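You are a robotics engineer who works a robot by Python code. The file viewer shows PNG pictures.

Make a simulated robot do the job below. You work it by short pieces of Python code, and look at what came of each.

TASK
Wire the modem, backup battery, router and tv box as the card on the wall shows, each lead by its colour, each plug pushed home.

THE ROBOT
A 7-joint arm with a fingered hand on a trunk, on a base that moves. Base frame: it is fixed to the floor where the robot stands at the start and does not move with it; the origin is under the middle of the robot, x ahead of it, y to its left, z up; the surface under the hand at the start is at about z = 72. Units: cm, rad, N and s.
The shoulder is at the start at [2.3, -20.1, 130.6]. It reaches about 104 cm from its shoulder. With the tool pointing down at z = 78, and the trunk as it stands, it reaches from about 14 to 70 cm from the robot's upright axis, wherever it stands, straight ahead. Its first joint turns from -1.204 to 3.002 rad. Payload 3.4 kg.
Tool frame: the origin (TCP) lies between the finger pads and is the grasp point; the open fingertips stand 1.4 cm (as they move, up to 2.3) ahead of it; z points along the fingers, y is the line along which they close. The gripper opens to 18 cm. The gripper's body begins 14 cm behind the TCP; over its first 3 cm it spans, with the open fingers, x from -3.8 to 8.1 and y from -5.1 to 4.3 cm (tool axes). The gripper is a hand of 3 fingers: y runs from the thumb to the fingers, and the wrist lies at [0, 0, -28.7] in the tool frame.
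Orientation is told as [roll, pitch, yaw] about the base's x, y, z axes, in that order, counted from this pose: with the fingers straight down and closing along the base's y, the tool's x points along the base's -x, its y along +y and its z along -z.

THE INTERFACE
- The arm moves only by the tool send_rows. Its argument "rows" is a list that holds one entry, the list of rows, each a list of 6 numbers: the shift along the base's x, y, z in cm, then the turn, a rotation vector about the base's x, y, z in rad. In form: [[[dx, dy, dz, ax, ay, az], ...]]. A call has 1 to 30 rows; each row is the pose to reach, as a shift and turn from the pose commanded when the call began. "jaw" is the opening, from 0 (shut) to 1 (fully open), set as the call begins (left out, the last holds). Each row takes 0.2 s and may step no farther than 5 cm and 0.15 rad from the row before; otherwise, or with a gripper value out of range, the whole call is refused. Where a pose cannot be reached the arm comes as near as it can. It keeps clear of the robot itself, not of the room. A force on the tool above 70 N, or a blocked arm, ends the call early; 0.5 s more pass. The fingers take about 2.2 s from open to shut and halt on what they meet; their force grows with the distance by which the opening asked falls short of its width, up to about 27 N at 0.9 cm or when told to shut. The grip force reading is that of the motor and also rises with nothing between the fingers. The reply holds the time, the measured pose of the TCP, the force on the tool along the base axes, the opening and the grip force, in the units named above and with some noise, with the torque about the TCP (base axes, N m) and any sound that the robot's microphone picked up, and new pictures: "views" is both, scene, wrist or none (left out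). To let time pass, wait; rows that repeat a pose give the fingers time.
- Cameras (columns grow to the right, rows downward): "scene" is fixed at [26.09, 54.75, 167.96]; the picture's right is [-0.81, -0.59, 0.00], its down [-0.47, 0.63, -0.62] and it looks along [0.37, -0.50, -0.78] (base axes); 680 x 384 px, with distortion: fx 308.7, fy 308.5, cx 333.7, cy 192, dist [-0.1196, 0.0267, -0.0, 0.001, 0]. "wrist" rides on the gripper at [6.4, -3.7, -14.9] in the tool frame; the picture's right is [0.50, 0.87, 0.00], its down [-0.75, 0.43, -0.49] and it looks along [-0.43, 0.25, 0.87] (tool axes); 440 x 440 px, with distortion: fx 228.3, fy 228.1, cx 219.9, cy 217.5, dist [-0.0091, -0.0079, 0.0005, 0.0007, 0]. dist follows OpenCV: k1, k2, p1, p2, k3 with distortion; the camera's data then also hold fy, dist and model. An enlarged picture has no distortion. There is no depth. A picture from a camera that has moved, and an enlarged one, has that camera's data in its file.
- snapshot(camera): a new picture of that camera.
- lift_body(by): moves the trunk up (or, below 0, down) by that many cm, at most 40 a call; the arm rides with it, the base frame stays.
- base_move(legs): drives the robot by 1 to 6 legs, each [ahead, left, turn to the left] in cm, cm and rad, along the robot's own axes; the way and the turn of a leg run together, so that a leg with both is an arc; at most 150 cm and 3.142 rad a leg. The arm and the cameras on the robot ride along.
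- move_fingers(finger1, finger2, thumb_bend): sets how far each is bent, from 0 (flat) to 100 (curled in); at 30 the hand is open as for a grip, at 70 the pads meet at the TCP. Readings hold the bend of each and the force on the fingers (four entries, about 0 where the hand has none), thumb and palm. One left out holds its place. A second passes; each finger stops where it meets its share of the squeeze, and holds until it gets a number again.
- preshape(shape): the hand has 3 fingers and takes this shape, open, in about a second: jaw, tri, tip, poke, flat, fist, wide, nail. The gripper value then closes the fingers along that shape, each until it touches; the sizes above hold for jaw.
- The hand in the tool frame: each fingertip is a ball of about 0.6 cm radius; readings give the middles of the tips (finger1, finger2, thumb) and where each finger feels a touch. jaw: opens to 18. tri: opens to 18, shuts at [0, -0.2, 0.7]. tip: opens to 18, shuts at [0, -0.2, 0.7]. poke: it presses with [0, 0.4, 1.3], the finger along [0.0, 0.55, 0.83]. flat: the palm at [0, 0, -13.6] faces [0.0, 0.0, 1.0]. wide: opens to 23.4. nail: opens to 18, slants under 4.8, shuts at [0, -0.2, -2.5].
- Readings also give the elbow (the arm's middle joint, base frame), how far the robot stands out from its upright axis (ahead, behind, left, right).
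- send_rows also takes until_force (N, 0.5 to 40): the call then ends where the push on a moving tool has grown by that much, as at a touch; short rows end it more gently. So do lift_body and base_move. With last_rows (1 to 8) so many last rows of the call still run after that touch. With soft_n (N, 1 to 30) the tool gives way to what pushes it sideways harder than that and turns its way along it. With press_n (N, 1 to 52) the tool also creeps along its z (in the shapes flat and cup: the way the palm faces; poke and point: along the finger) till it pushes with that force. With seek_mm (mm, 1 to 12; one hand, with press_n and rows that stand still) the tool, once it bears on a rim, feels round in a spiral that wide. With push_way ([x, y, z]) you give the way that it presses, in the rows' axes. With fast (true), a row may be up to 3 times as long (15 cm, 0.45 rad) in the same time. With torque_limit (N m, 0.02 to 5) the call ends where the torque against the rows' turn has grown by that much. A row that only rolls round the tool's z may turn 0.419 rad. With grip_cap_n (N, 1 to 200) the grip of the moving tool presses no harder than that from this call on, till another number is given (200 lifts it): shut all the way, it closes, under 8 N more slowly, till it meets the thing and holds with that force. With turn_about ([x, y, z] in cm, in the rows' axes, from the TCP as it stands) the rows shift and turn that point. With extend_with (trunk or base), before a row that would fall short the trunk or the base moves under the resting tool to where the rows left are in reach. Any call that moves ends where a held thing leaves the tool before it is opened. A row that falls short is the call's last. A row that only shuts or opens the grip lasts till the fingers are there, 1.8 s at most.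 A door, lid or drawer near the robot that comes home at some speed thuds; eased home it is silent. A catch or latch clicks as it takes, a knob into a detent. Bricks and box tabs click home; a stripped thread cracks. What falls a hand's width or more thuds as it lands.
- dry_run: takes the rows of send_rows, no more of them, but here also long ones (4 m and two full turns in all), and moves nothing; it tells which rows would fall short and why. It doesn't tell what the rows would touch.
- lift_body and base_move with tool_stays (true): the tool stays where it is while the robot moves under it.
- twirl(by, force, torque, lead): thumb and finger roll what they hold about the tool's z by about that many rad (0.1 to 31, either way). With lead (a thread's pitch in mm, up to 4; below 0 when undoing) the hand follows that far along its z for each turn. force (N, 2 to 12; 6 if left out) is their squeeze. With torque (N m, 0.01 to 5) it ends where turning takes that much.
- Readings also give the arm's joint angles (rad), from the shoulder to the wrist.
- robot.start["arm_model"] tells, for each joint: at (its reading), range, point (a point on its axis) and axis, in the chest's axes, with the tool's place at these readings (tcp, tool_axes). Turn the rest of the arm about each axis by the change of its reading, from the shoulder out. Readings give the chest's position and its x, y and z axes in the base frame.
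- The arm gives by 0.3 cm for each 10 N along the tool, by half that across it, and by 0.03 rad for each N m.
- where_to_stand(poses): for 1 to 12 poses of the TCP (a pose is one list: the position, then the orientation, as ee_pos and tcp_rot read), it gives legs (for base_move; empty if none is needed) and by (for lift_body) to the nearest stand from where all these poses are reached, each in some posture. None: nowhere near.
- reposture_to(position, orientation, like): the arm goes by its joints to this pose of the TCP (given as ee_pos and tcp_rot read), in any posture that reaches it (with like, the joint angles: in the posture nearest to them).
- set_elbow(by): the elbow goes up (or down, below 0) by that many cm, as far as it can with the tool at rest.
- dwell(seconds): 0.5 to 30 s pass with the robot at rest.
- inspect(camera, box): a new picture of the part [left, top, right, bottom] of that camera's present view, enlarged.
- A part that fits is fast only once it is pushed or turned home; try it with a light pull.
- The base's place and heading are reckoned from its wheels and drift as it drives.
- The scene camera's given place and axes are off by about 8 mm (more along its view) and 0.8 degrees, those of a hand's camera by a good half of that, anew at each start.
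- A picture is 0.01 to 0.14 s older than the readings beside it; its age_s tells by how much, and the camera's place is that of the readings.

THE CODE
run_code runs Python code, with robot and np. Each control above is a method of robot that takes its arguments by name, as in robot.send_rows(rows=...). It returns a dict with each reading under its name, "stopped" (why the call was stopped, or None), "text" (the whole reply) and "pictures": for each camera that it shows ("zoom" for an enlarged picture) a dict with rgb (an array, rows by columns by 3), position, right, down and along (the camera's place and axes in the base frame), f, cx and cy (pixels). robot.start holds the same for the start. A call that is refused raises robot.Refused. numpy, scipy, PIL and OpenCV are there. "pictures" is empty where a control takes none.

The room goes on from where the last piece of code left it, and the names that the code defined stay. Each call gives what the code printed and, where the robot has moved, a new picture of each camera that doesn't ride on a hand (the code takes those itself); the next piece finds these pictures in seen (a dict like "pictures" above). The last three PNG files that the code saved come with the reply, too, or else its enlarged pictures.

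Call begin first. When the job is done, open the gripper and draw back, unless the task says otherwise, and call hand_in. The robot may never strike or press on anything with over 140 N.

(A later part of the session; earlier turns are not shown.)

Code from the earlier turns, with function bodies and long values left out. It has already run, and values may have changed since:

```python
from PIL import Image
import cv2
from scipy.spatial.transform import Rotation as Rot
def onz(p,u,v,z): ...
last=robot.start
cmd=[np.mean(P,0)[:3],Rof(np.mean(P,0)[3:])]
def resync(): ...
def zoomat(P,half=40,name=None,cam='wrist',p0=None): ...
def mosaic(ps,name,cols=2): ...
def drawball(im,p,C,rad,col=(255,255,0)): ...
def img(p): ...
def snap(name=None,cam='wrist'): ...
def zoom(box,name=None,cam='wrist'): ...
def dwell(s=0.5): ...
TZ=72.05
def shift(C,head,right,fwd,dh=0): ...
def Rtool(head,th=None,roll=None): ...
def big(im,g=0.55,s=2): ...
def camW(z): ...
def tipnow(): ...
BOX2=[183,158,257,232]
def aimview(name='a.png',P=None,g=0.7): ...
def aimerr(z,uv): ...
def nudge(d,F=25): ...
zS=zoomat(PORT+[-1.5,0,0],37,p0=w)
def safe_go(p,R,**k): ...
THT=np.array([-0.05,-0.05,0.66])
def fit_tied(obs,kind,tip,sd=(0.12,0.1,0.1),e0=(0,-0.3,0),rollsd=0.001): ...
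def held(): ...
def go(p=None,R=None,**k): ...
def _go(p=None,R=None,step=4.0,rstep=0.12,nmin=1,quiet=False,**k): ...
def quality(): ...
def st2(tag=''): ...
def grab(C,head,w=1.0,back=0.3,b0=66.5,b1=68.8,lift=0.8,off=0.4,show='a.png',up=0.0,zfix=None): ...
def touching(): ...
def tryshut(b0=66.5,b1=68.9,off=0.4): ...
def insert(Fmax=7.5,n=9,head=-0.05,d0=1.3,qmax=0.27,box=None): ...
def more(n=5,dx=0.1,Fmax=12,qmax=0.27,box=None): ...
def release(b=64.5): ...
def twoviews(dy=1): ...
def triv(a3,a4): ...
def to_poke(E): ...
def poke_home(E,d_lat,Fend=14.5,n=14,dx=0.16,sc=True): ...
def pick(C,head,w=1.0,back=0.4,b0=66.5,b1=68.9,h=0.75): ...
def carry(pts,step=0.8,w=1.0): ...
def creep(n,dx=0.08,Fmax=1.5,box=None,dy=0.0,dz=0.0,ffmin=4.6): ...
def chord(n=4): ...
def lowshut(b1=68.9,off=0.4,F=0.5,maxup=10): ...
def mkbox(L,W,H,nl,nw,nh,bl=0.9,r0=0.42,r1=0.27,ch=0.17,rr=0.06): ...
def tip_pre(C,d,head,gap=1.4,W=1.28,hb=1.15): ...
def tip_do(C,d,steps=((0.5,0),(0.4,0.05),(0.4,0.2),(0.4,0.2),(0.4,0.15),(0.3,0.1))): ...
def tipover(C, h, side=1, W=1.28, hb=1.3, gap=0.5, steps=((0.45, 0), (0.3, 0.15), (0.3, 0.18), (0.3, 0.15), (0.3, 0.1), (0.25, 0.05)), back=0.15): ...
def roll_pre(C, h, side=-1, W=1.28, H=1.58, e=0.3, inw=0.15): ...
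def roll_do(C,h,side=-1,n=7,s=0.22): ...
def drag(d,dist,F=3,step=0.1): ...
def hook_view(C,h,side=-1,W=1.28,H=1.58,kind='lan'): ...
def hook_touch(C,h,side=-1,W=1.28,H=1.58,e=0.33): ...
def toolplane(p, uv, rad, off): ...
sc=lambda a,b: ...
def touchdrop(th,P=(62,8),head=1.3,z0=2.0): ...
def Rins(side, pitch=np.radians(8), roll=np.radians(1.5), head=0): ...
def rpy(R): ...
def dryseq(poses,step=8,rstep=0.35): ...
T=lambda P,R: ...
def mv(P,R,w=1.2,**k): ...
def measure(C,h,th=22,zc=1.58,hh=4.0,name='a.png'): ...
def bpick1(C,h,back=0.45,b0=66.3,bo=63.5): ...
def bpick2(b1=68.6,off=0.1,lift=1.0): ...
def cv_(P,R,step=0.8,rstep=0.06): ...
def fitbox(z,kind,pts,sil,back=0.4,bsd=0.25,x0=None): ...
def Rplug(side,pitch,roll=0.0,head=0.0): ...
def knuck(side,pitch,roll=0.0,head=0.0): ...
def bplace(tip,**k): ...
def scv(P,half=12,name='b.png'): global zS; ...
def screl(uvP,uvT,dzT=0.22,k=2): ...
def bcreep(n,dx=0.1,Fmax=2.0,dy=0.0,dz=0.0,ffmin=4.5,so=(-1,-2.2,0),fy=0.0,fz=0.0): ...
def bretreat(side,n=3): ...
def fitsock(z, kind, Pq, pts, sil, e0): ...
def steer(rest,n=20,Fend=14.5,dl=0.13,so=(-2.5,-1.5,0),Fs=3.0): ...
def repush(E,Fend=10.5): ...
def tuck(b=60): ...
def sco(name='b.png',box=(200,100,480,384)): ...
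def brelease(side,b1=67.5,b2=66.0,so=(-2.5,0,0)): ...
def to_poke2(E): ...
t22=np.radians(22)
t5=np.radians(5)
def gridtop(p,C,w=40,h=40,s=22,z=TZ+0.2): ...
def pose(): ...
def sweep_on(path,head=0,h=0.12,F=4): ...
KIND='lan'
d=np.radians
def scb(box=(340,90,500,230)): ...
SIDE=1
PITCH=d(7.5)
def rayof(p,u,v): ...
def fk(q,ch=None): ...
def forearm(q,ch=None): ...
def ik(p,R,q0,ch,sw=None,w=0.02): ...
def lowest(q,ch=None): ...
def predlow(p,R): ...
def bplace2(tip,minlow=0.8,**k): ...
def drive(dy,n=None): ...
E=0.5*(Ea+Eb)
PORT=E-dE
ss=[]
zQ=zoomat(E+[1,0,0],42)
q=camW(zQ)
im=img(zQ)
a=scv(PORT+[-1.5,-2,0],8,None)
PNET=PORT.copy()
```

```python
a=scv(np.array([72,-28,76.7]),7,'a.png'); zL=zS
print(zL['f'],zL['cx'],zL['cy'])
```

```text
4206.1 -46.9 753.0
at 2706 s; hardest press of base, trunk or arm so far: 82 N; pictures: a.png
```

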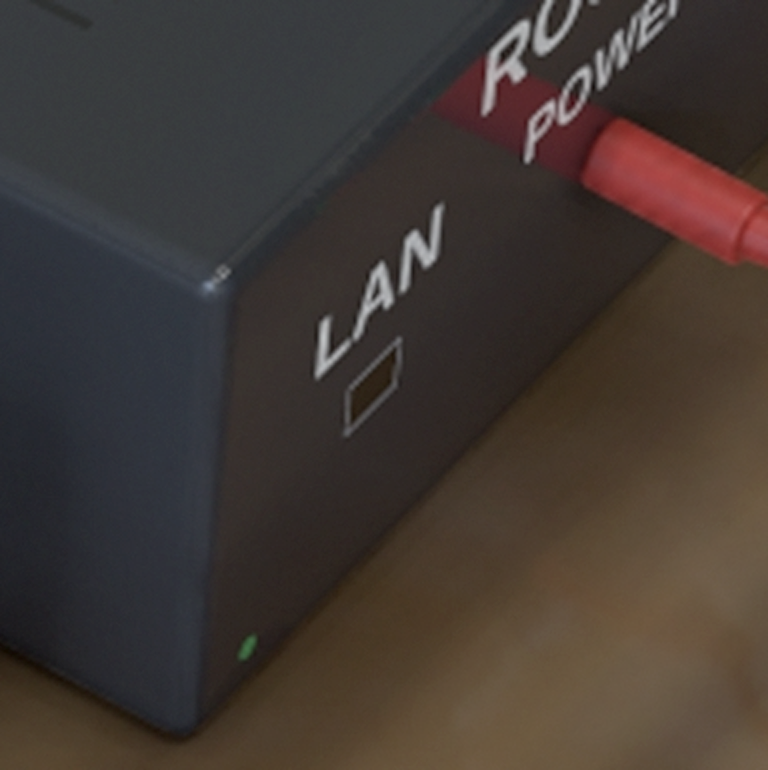

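```python
f=lambda uv:(148+(uv[0]+0.5)/2-0.5,(uv[1]+0.5)/2-0.5)
print('LAN',onz(zL,*f((373,388)),76.68),'POWER',onz(zL,*f((598,152)),76.68))
a=scv(np.array([72,-7,76.7]),7,None); z1=zS; b=scv(np.array([72,7,76.7]),7,None); z2=zS
Image.fromarray(np.hstack([a,b])).save('a.png')
```

```text
LAN [ 72.35 -28.    76.68] POWER [ 72.39 -34.58  76.68]
at 2706 s; hardest press of base, trunk or arm so far: 82 N; pictures: a.png
```

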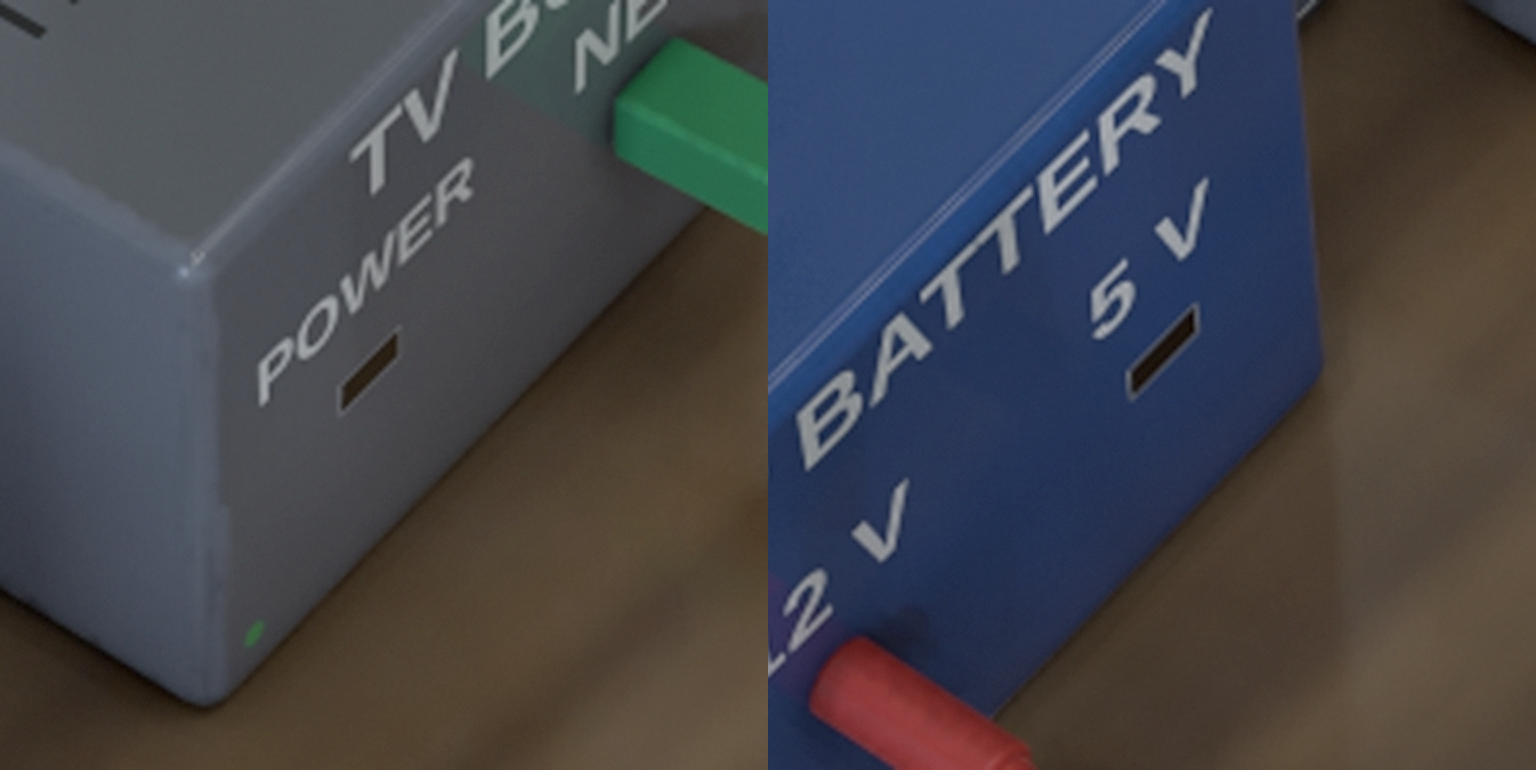

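```python
print('TVP',onz(z1,*f((370,371)),76.68),'5V',onz(z2,*f((1163-768,353)),76.68))
CA=np.array([37.9,-35.6,TZ]); hA=d(-138); P0=np.array([48,-36,90.])
dryseq([T(P0,Rtool(0,t5)),T(P0,Rtool(-np.pi/2,t5)),T(P0,Rtool(hA,t22)),T(CA+[0,0,12],Rtool(hA,t22)),T(CA+[0,0,4],Rtool(hA,t22)),T(CA+[0,0,4],Rtool(hA)),T(CA+[0,0,1.5],Rtool(hA)),T(np.array([42,-38,80.]),Rtool(hA)),T(np.array([52,-40,84.]),Rtool(d(-90))),T(np.array([60,-34,84.]),Rtool(d(-40))),T(np.array([60,-26,85.]),Rtool(0))])
```

```text
TVP [72.57 -6.98 76.68] 5V [72.69  6.43 76.68]
26 rows: every row is in reach
at 2706 s; hardest press of base, trunk or arm so far: 82 N; pictures: scene
```

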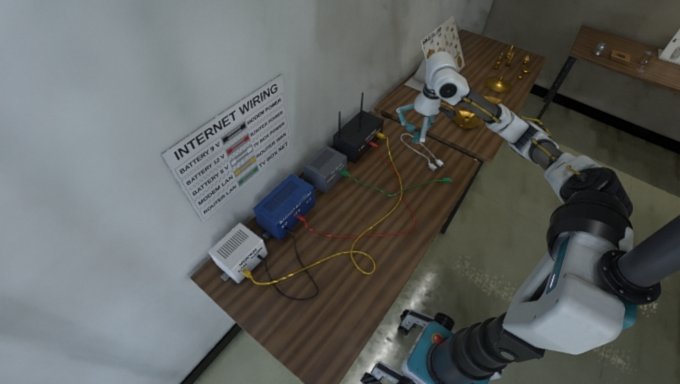

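```python
mv(P0,Rtool(0,t5)); tuck()
mv(P0,Rtool(-np.pi/2,t5)); mv(P0,Rtool(hA,t22)); print(last['elbow'],last['joint angles'])
mv(CA+[0,0,12],Rtool(hA,t22)); print(last['elbow'],last['joint angles'])
z=measure(CA,hA); print(last['elbow'],last['joint angles'])
```

```text
[[2.49, 1.36, 0.83], [-1.39, 0.73, -4.56], [0.02, -2.88, 0.84]]
[20.26, -38.56, 115.33] [1.241, 1.176, -1.161, 1.765, 1.356, -2.023, 1.892]
[11.48, -41.73, 117.55] [1.129, 1.421, -1.281, 2.082, 1.372, -1.813, 2.023]
[12.88, -41.22, 115.47] [1.014, 1.367, -1.34, 2.007, 1.267, -1.672, 2.03]
at 2724 s; hardest press of base, trunk or arm so far: 82 N; pictures: scene, a.png
```

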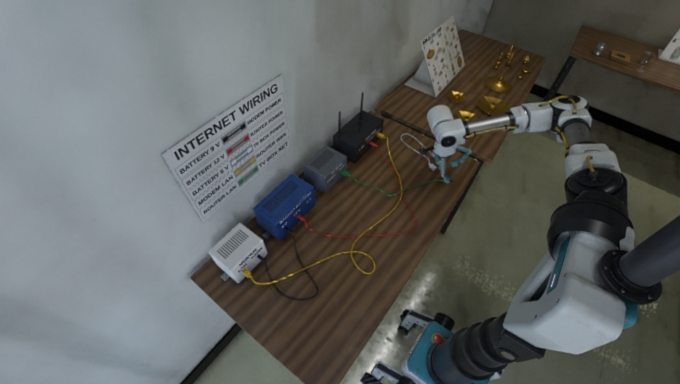

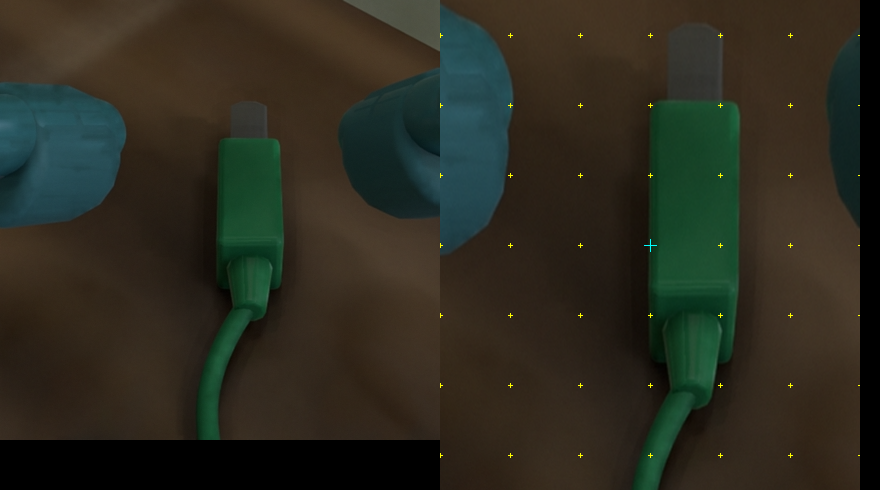

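```python
CA,hA=shift(CA,hA,0.635,0.73,0.0)
bpick1(CA,hA,back=0.55,bo=64.0); print(last['elbow'],last['joint angles'])
```

```text
down z 74.78 F [0.09, 0.04, -0.25] ff 0.0 0.0 tipz [73.56 73.46] q None tips [1.77, 1.04, 0.71] [-0.03, -1.98, 0.88]
near z 74.79 F [0.13, -0.32, -0.12] ff 0.0 0.0 tipz [73.77 73.63] q None tips [1.31, 0.76, 0.71] [-0.02, -1.69, 0.8]
[26.12, -34.32, 113.35] [1.367, 0.974, -1.955, 1.688, 1.372, -1.885, 2.169]
at 2731 s; hardest press of base, trunk or arm so far: 82 N; pictures: scene, a.png
```

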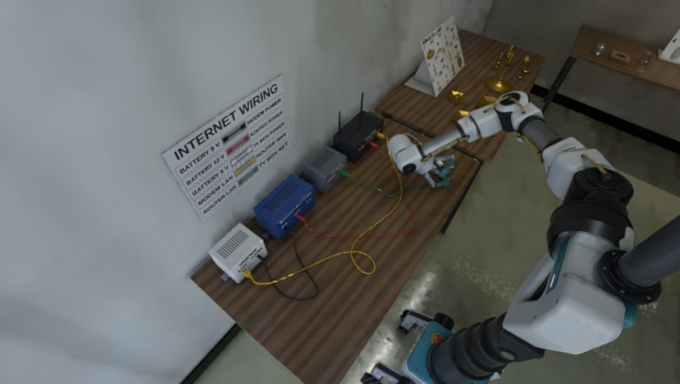

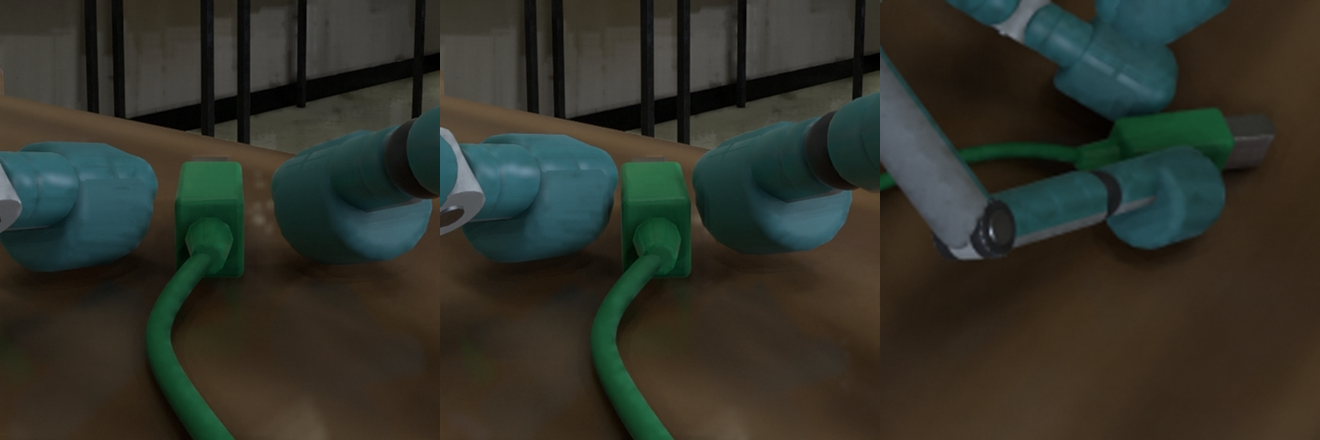

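```python
bpick2(b1=68.45)
```

```text
touch z 73.87 F [-0.72, -0.15, 1.84] ff 0.0 1.3 tipz [72.85 72.84] q None tips [1.31, 0.76, 0.71] [-0.03, -1.53, 0.7]
[None, None, [0.42, -1.71, 1.42]]
free 2 z 73.99 F [0.24, -0.11, 0.11] ff 0.1 0.0 tipz [72.96 72.98] q None tips [1.31, 0.76, 0.71] [-0.06, -1.54, 0.71]
shut z 73.99 F [-0.24, -0.08, -0.42] ff 7.3 7.5 tipz [73.12 73.06] q -0.02 tips [1.01, 0.67, 0.73] [-0.06, -1.23, 0.77]
chord 1.25 skew -0.03 touch z 0.65 0.79 ff 7.5 7.5
chord 1.25 skew 0.06 touch z 0.70 0.78 ff 7.4 7.5
at 2753 s; hardest press of base, trunk or arm so far: 82 N; pictures: scene, a.png
```

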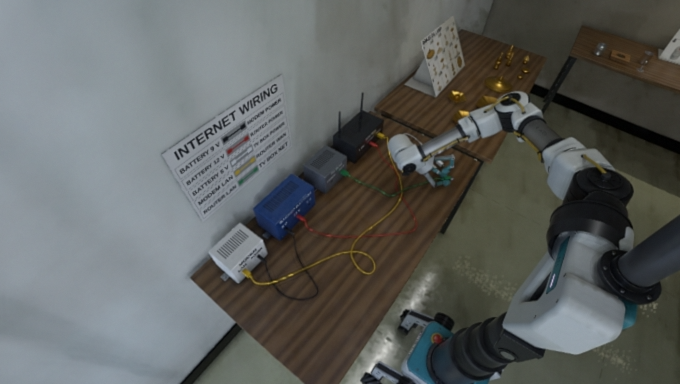

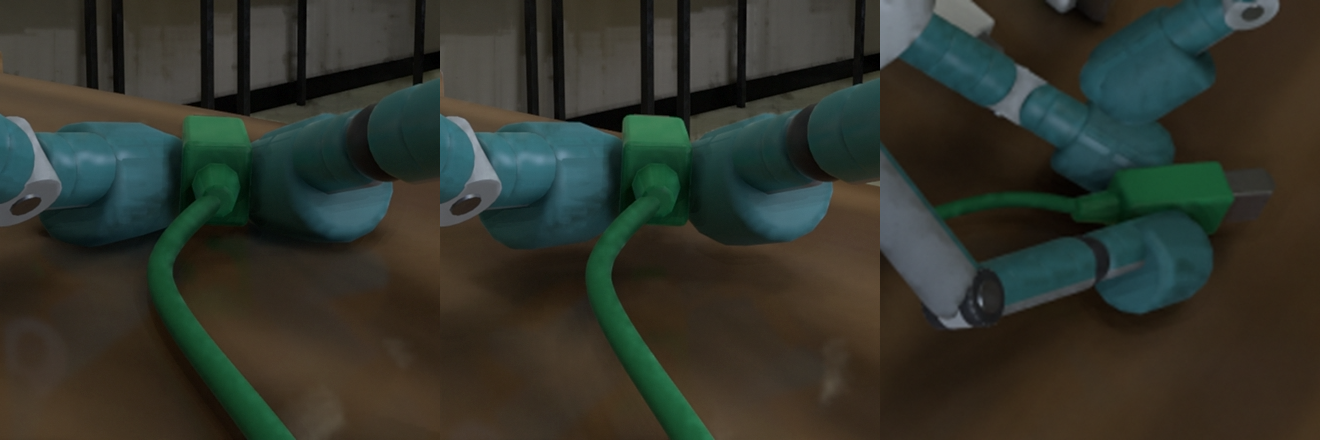

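```python
way=[(np.array([40,-35.5,79.]),Rtool(hA)),(np.array([50,-38,83.]),Rtool(d(-90))),(np.array([58,-34,84.]),Rtool(d(-40))),(np.array([61,-26,85.]),Rtool(0))]
ims=[]
for w in way:
    ok=cv_(*w); ims.append(scb((320,100,490,240))); print(last['elbow'],last['joint angles'],last['finger forces'][0],last['force'])
    if not ok: break
mosaic(ims,'a.png',2); Image.fromarray(big(snap()['rgb'],0.9)).save('b.png')
```

```text
[27.18, -34.2, 116.6] [1.511, 0.969, -2.002, 1.689, 1.443, -1.943, 2.133] 7.5 [0.1, 0.4, -0.3]
[25.01, -36.18, 119.33] [1.634, 1.049, -2.178, 1.967, 0.855, -1.794, 1.593] 7.6 [-0.8, -0.1, 0.3]
[14.96, -40.93, 118.0] [1.559, 1.33, -2.155, 2.124, 0.223, -1.264, 0.972] 7.4 [-0.2, 0.4, -0.7]
[9.09, -42.22, 118.65] [1.553, 1.485, -2.129, 2.077, 0.086, -0.571, 0.497] 7.6 [0.2, -0.2, -0.2]
at 2769 s; hardest press of base, trunk or arm so far: 82 N; pictures: scene, a.png, b.png
```

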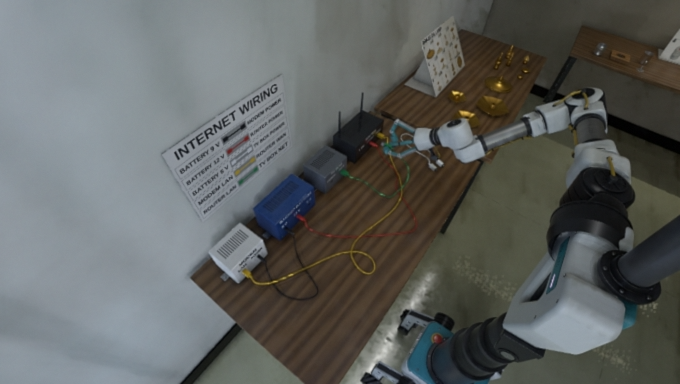

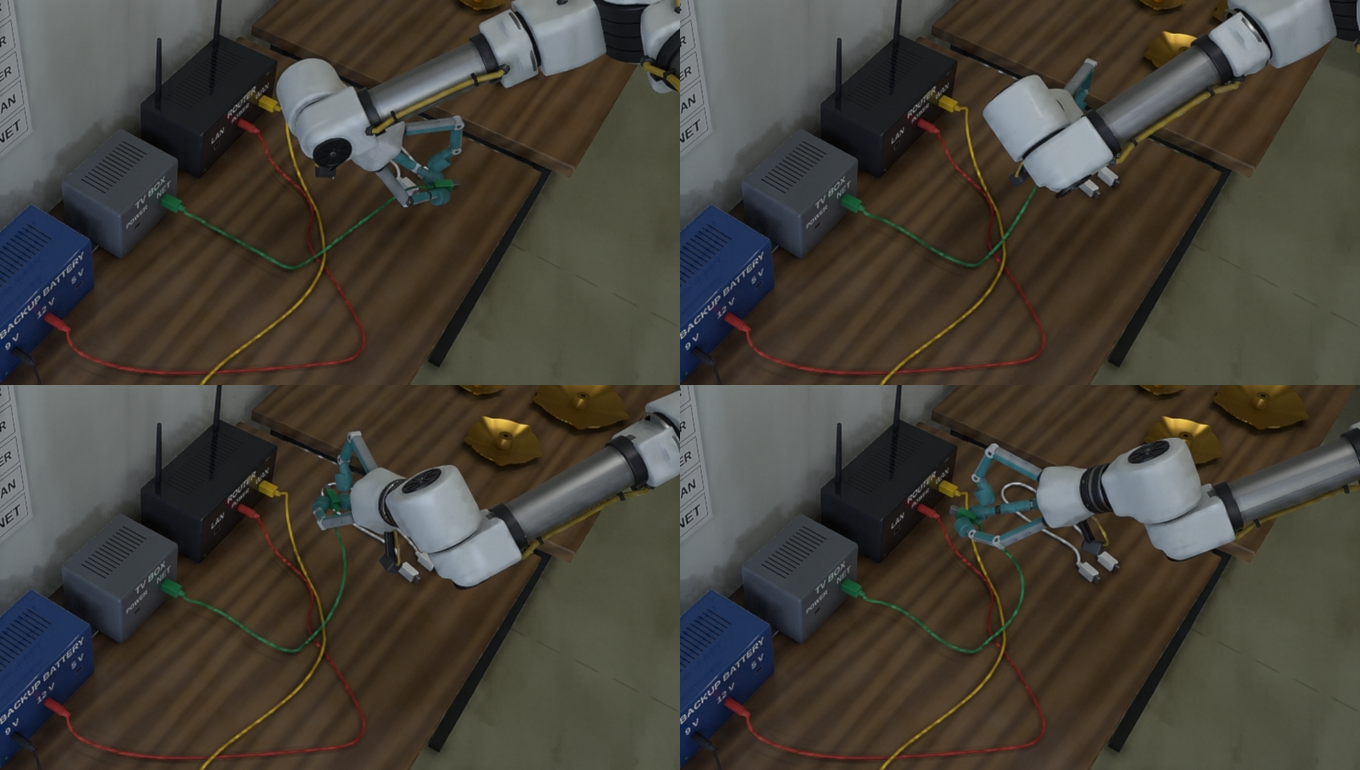

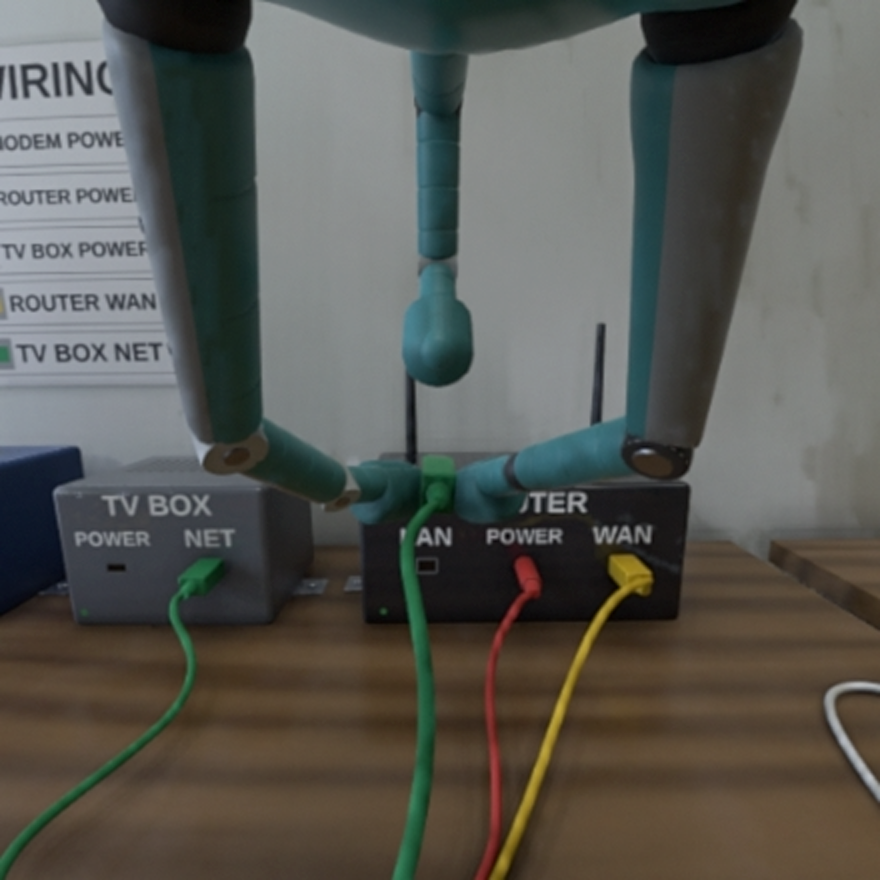

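```python
ok=cv_(np.array([61,-26,87.]),Rins(1)); print(last['elbow'],last['joint angles'],lowest(last['joint angles']))
if ok:
    drive(55-last['robot x, y, heading'][1]); print(last['chest position'])
    print(predlow(*T(np.array([64.5,-25.5,82.]),Rins(1))))
sco(box=(320,100,490,240)); Image.fromarray(big(snap()['rgb'],0.9)).save('a.png')
```

```text
[25.46, -34.17, 109.97] [1.25, 0.96, -2.138, 1.937, -0.291, -1.794, -0.367] 9.1
None [-0.38, 35.94, -0.006] [60.87, -24.97, 87.01] [15.37, -20.47, 114.78] [1.276, 1.285, -2.14, 1.733, -0.452, -1.319, -0.253] low 9.8 7.6
None [-0.26, 55.45, -0.002] [60.91, -24.68, 86.97] [12.31, -2.0, 115.34] [1.246, 1.367, -2.101, 1.239, -0.665, -0.838, 0.073] low 12.1 7.5
[1.81, 54.58, 121.08]
(np.float64(8.3), np.float64(1.01), np.float64(0.0))
at 2785 s; hardest press of base, trunk or arm so far: 82 N; pictures: scene, b.png, a.png
```

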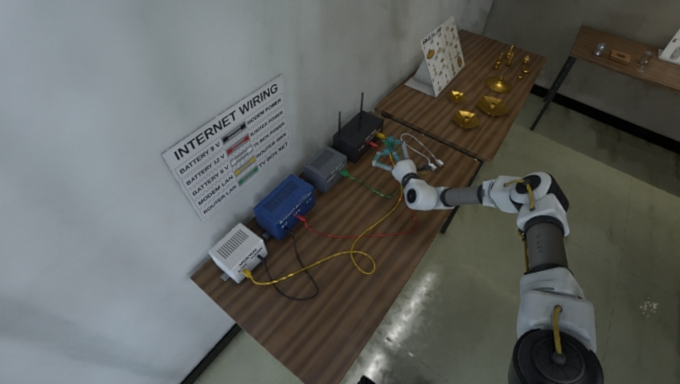

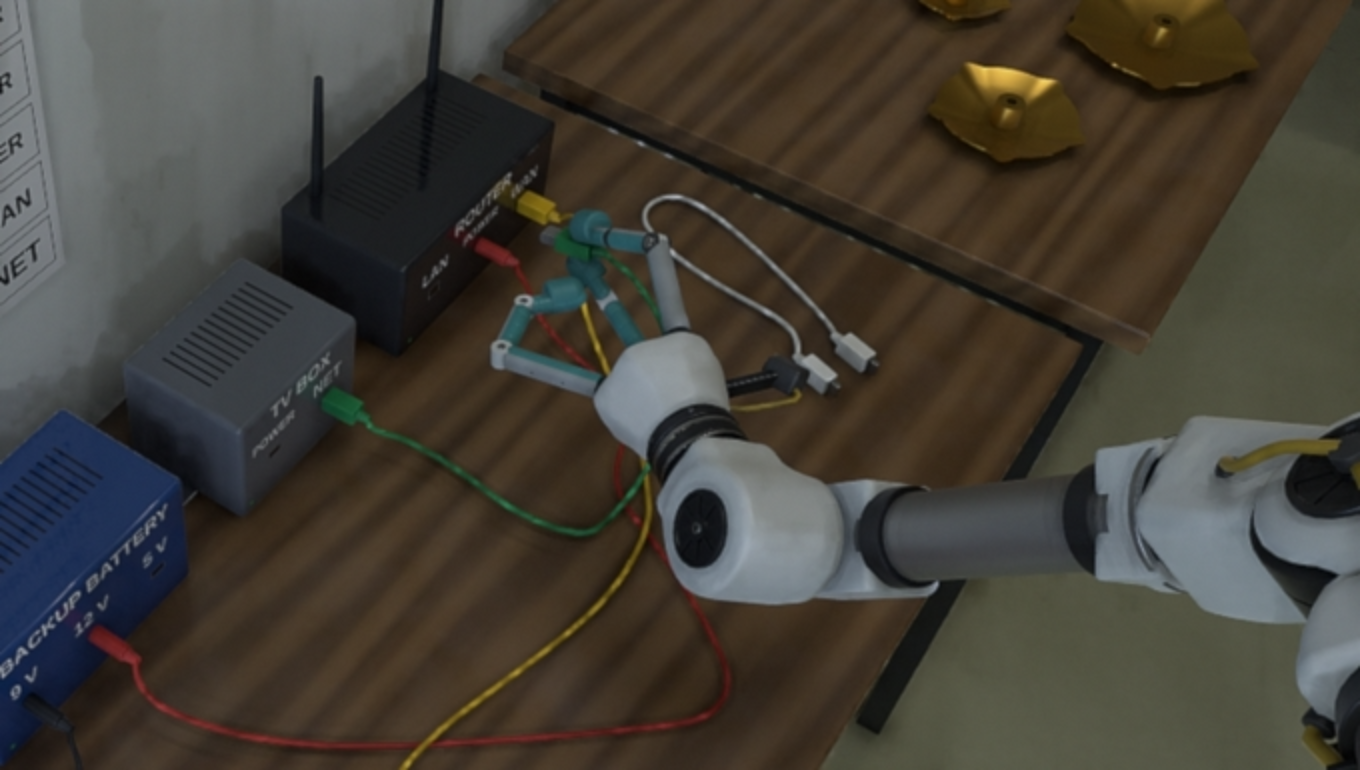

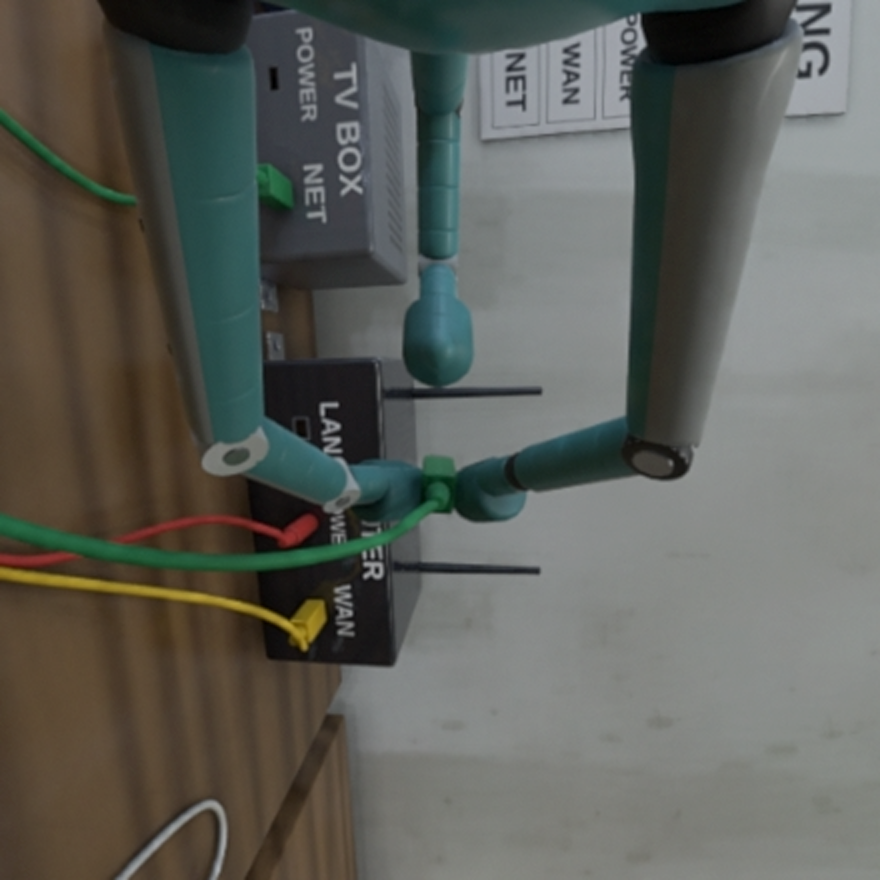

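```python
cv_(np.array([65.5,-24.8,83.]),Rins(1)); print(last['elbow'],lowest(last['joint angles']))
print(predlow(*T(np.array([66,-24.8,79.]),Rins(1))))
cv_(np.array([66,-24.8,79.]),Rins(1)); dwell(); resync(); print(last['elbow'],last['joint angles'],lowest(last['joint angles']),last['mean force']); chord(2)
zB=zoom(BOX2); Image.fromarray(big(zB['rgb'],0.55)).save('a.png')
sco(box=(330,120,440,215))
```

```text
[18.26, 0.75, 111.91] 8.6
(np.float64(5.7), np.float64(0.87), np.float64(0.0))
[19.74, 2.24, 108.88] [1.072, 1.093, -2.093, 0.871, -0.637, -0.819, 0.248] 5.5 [0.5, 0.15, 0.06]
chord 1.31 skew 0.15 touch z 0.74 0.79 ff 7.7 7.5
at 2792 s; hardest press of base, trunk or arm so far: 82 N; pictures: scene, a.png, b.png
```

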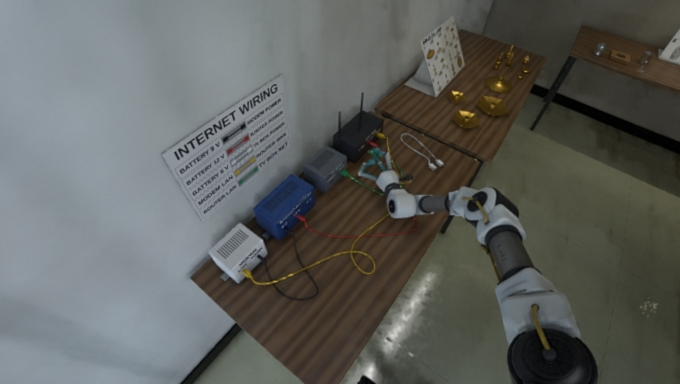

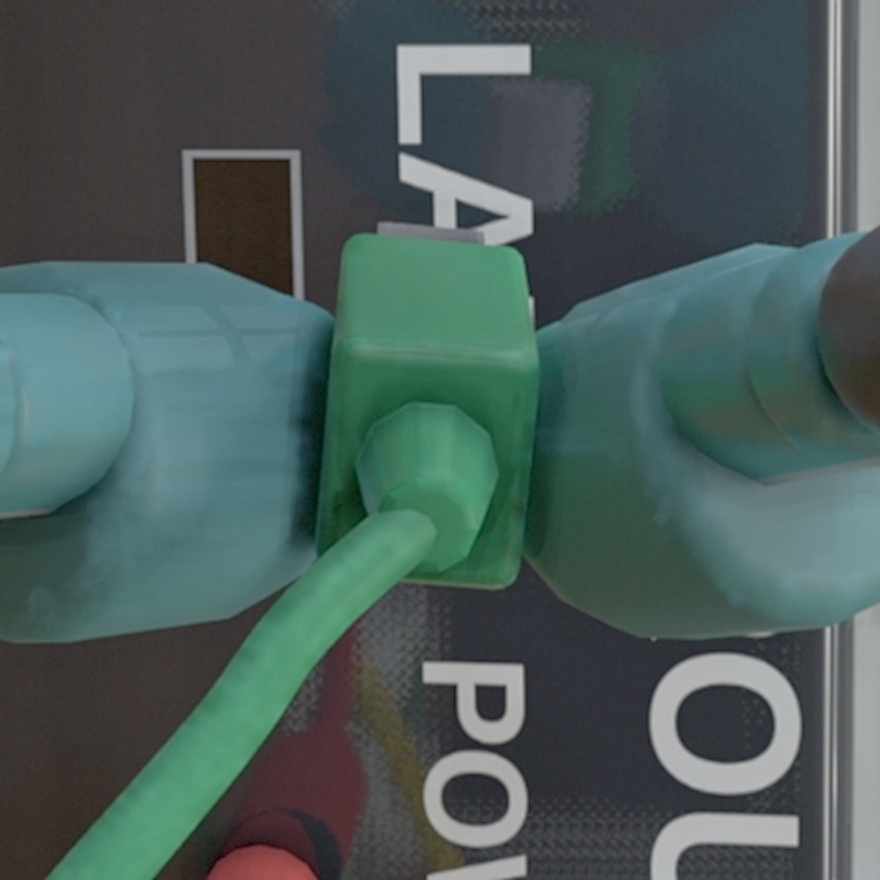

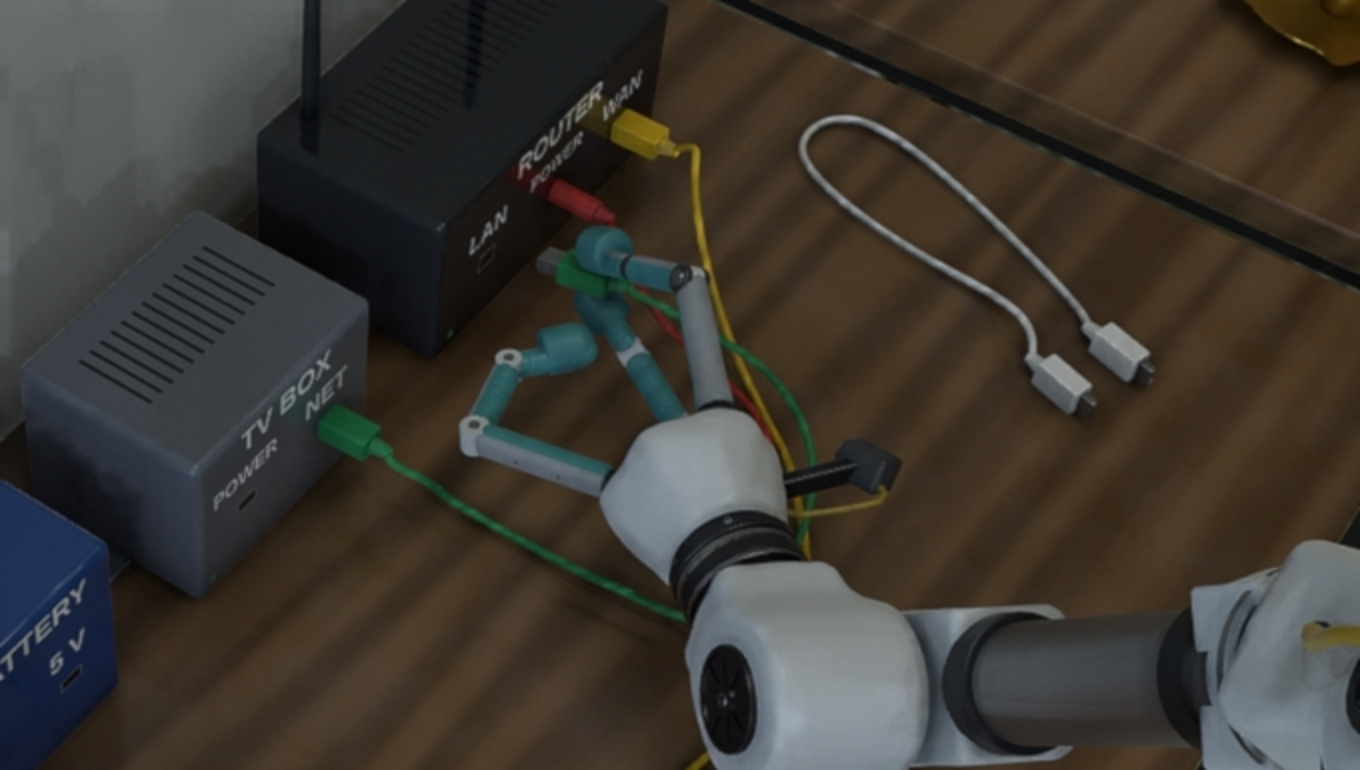

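```python
HC,HR=fitbox(zB,KIND,[((-1.4,0,0),(426,467)),((-2.32,0,0),(432,524))],[('body',(400,236)),('body',(490,245)),('body',(530,290)),('body',(533,450)),('body',(524,550)),('body',(480,588)),('body',(322,450)),('body',(337,300)),('nose',(390,224)),('nose',(475,230))],back=0.35,bsd=0.06)
HEAD=d(2.0); PROLL=d(1.5); print(knuck(SIDE,PITCH,PROLL))
PORT=np.array([72.25,-25,76.6]); PORT=aimerr(zB,(245,231))
R=Rplug(SIDE,PITCH,PROLL,HEAD)@HR.T; print(Rot.from_matrix(R@cmd[1].T).as_rotvec())
J2=cmd[1].T@(tipnow()*0+np.array([0,0,0.]))
bplace2(PORT+[-2.5,0,1.0],step=0.4) and bplace2(PORT+[-1.4,0,0.1],step=0.3)
zA=aimview('a.png',g=0.55); print(last['finger forces'])
Image.fromarray(np.hstack([scv(PORT+[-1,-2.5,0],7,None),scv(PNET+[-3,-3,0],9,None)])).save('b.png'); scv(PORT+[-1,-2.5,0],7,None);
```

```text
in hand: offset [ 0.37 -0.04  0.06] roll,pitch,yaw [0.083, -0.043, 0.007] res [-0.5, -0.5, 0.8, 1.4, -0.2, -1.0, 0.4, -0.2, 0.1, -1.5, 0.9, -0.3, 0.0, 0.3, -0.3, -0.1, -0.3] sd [0.056, 0.014, 0.016, 0.017, 0.004, 0.01]
0.16
port [ 72.25 -24.73  76.54] minus tip [ 3.04 -0.11 -2.01]
[-0.08 -0.02  0.01]
pred (np.float64(3.3), np.float64(0.72), np.float64(0.0)) now 3.1 [1.0, 1.0, -2.101, 0.719, -0.649, -0.871, 0.297] tip-port [-2.5  0.   1. ] [-0.05, 0.25, -0.32] [1.95, 54.59, 121.03]
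pred (np.float64(2.6), np.float64(0.61), np.float64(0.0)) now 2.4 [0.974, 0.941, -2.105, 0.609, -0.646, -0.831, 0.339] tip-port [-1.4  0.   0.1] [-0.26, -0.18, 0.03] [1.95, 54.6, 121.03]
[7.6, 0.1, 0.1, 0.0, 7.5, 0.0]
at 2796 s; hardest press of base, trunk or arm so far: 82 N; pictures: scene, a.png, b.png
```

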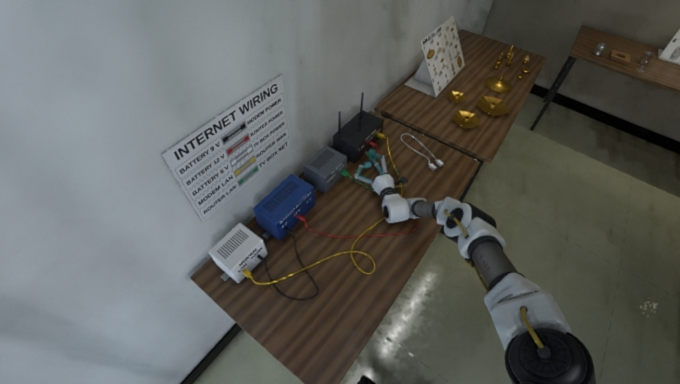

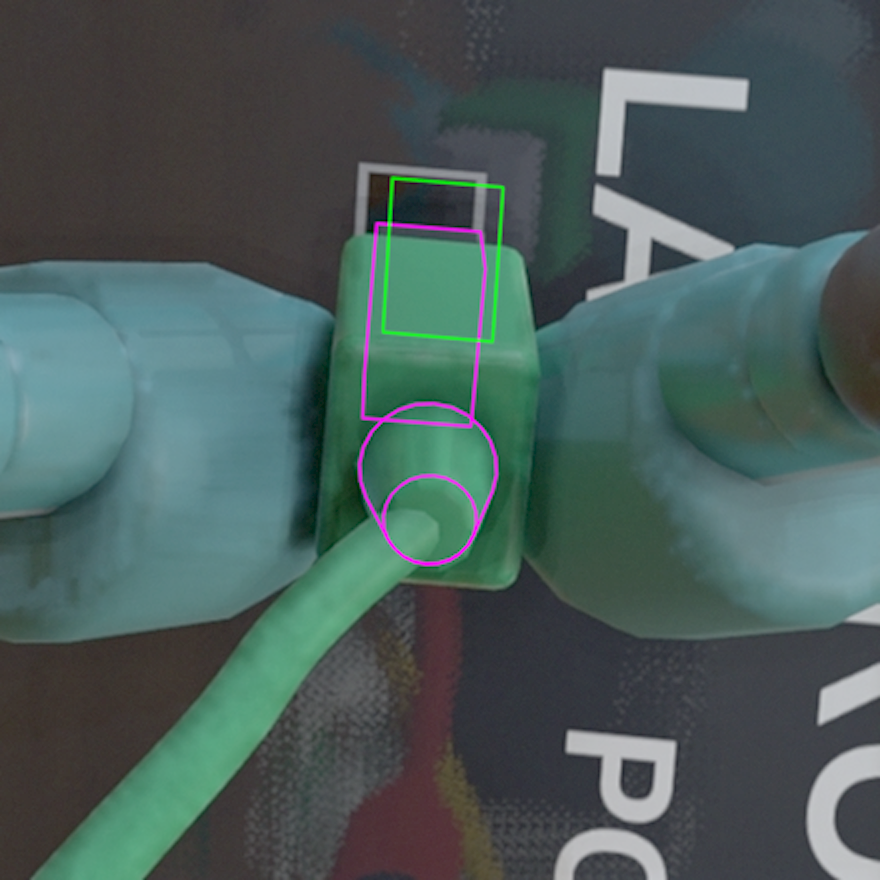

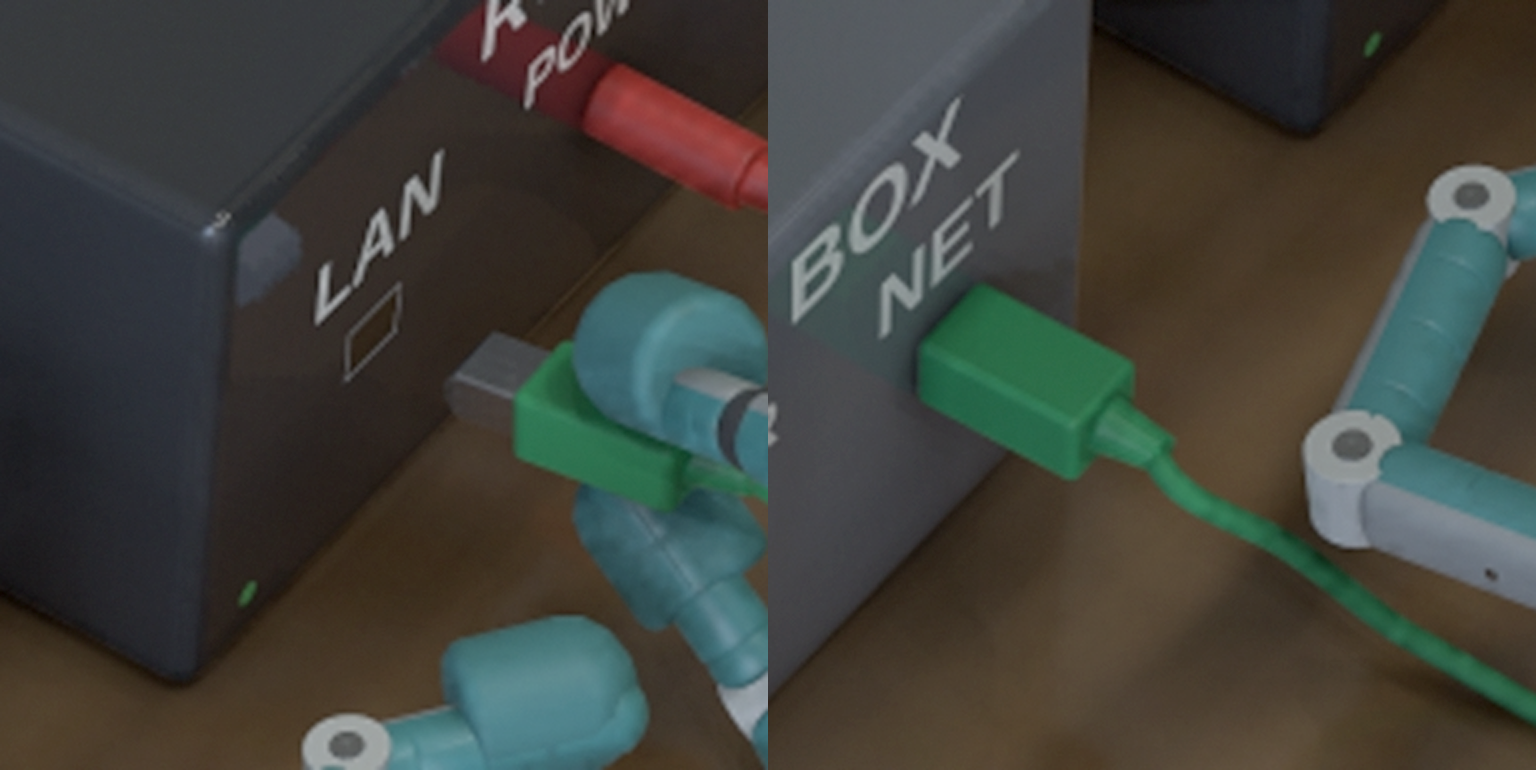

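```python
e=screl((373,333),(474,352),dzT=0.6)
PORT[0]=0.5*(PORT[0]+tipnow()[0]+e[0]); PORT=aimerr(zA,(443-25,260-6))
PITCH=d(9.0); PROLL=d(3.0); print(knuck(SIDE,PITCH,PROLL))
bplace2(PORT+[-1.2,0,0.1],step=0.25) and bplace2(PORT+[-0.5,0,0.03],step=0.25)
zA=aimview('a.png',g=0.55); print(last['finger forces'],last.get('touch'))
Image.fromarray(np.hstack([scv(PORT+[-1,-2.5,0],7,None),scv(PNET+[-3,-3,0],9,None)])).save('b.png'); scv(PORT+[-1,-2.5,0],7,None);
```

```text
scene: port [ 72.37 -28.02  76.68] port minus tip [ 1.78  0.03 -0.6 ]
port [ 72.44 -24.74  76.43] minus tip [ 1.59 -0.01 -0.22]
0.53
pred (np.float64(3.5), np.float64(0.64), np.float64(0.0)) now 3.3 [0.997, 0.955, -2.101, 0.634, -0.644, -0.791, 0.325] tip-port [-1.2  0.   0.1] [-0.12, 0.13, -0.22] [1.96, 54.6, 121.03]
pred (np.float64(3.4), np.float64(0.59), np.float64(0.0)) now 3.2 [0.991, 0.93, -2.101, 0.588, -0.644, -0.77, 0.337] tip-port [-0.5   0.    0.03] [-0.22, 0.12, -0.28] [1.96, 54.6, 121.03]
[7.6, 0.0, 0.1, 0.0, 7.4, 0.0] [[0.75, 0.29, 0.73], None, [0.1, -0.88, 0.85]]
at 2799 s; hardest press of base, trunk or arm so far: 82 N; pictures: scene, a.png, b.png
```

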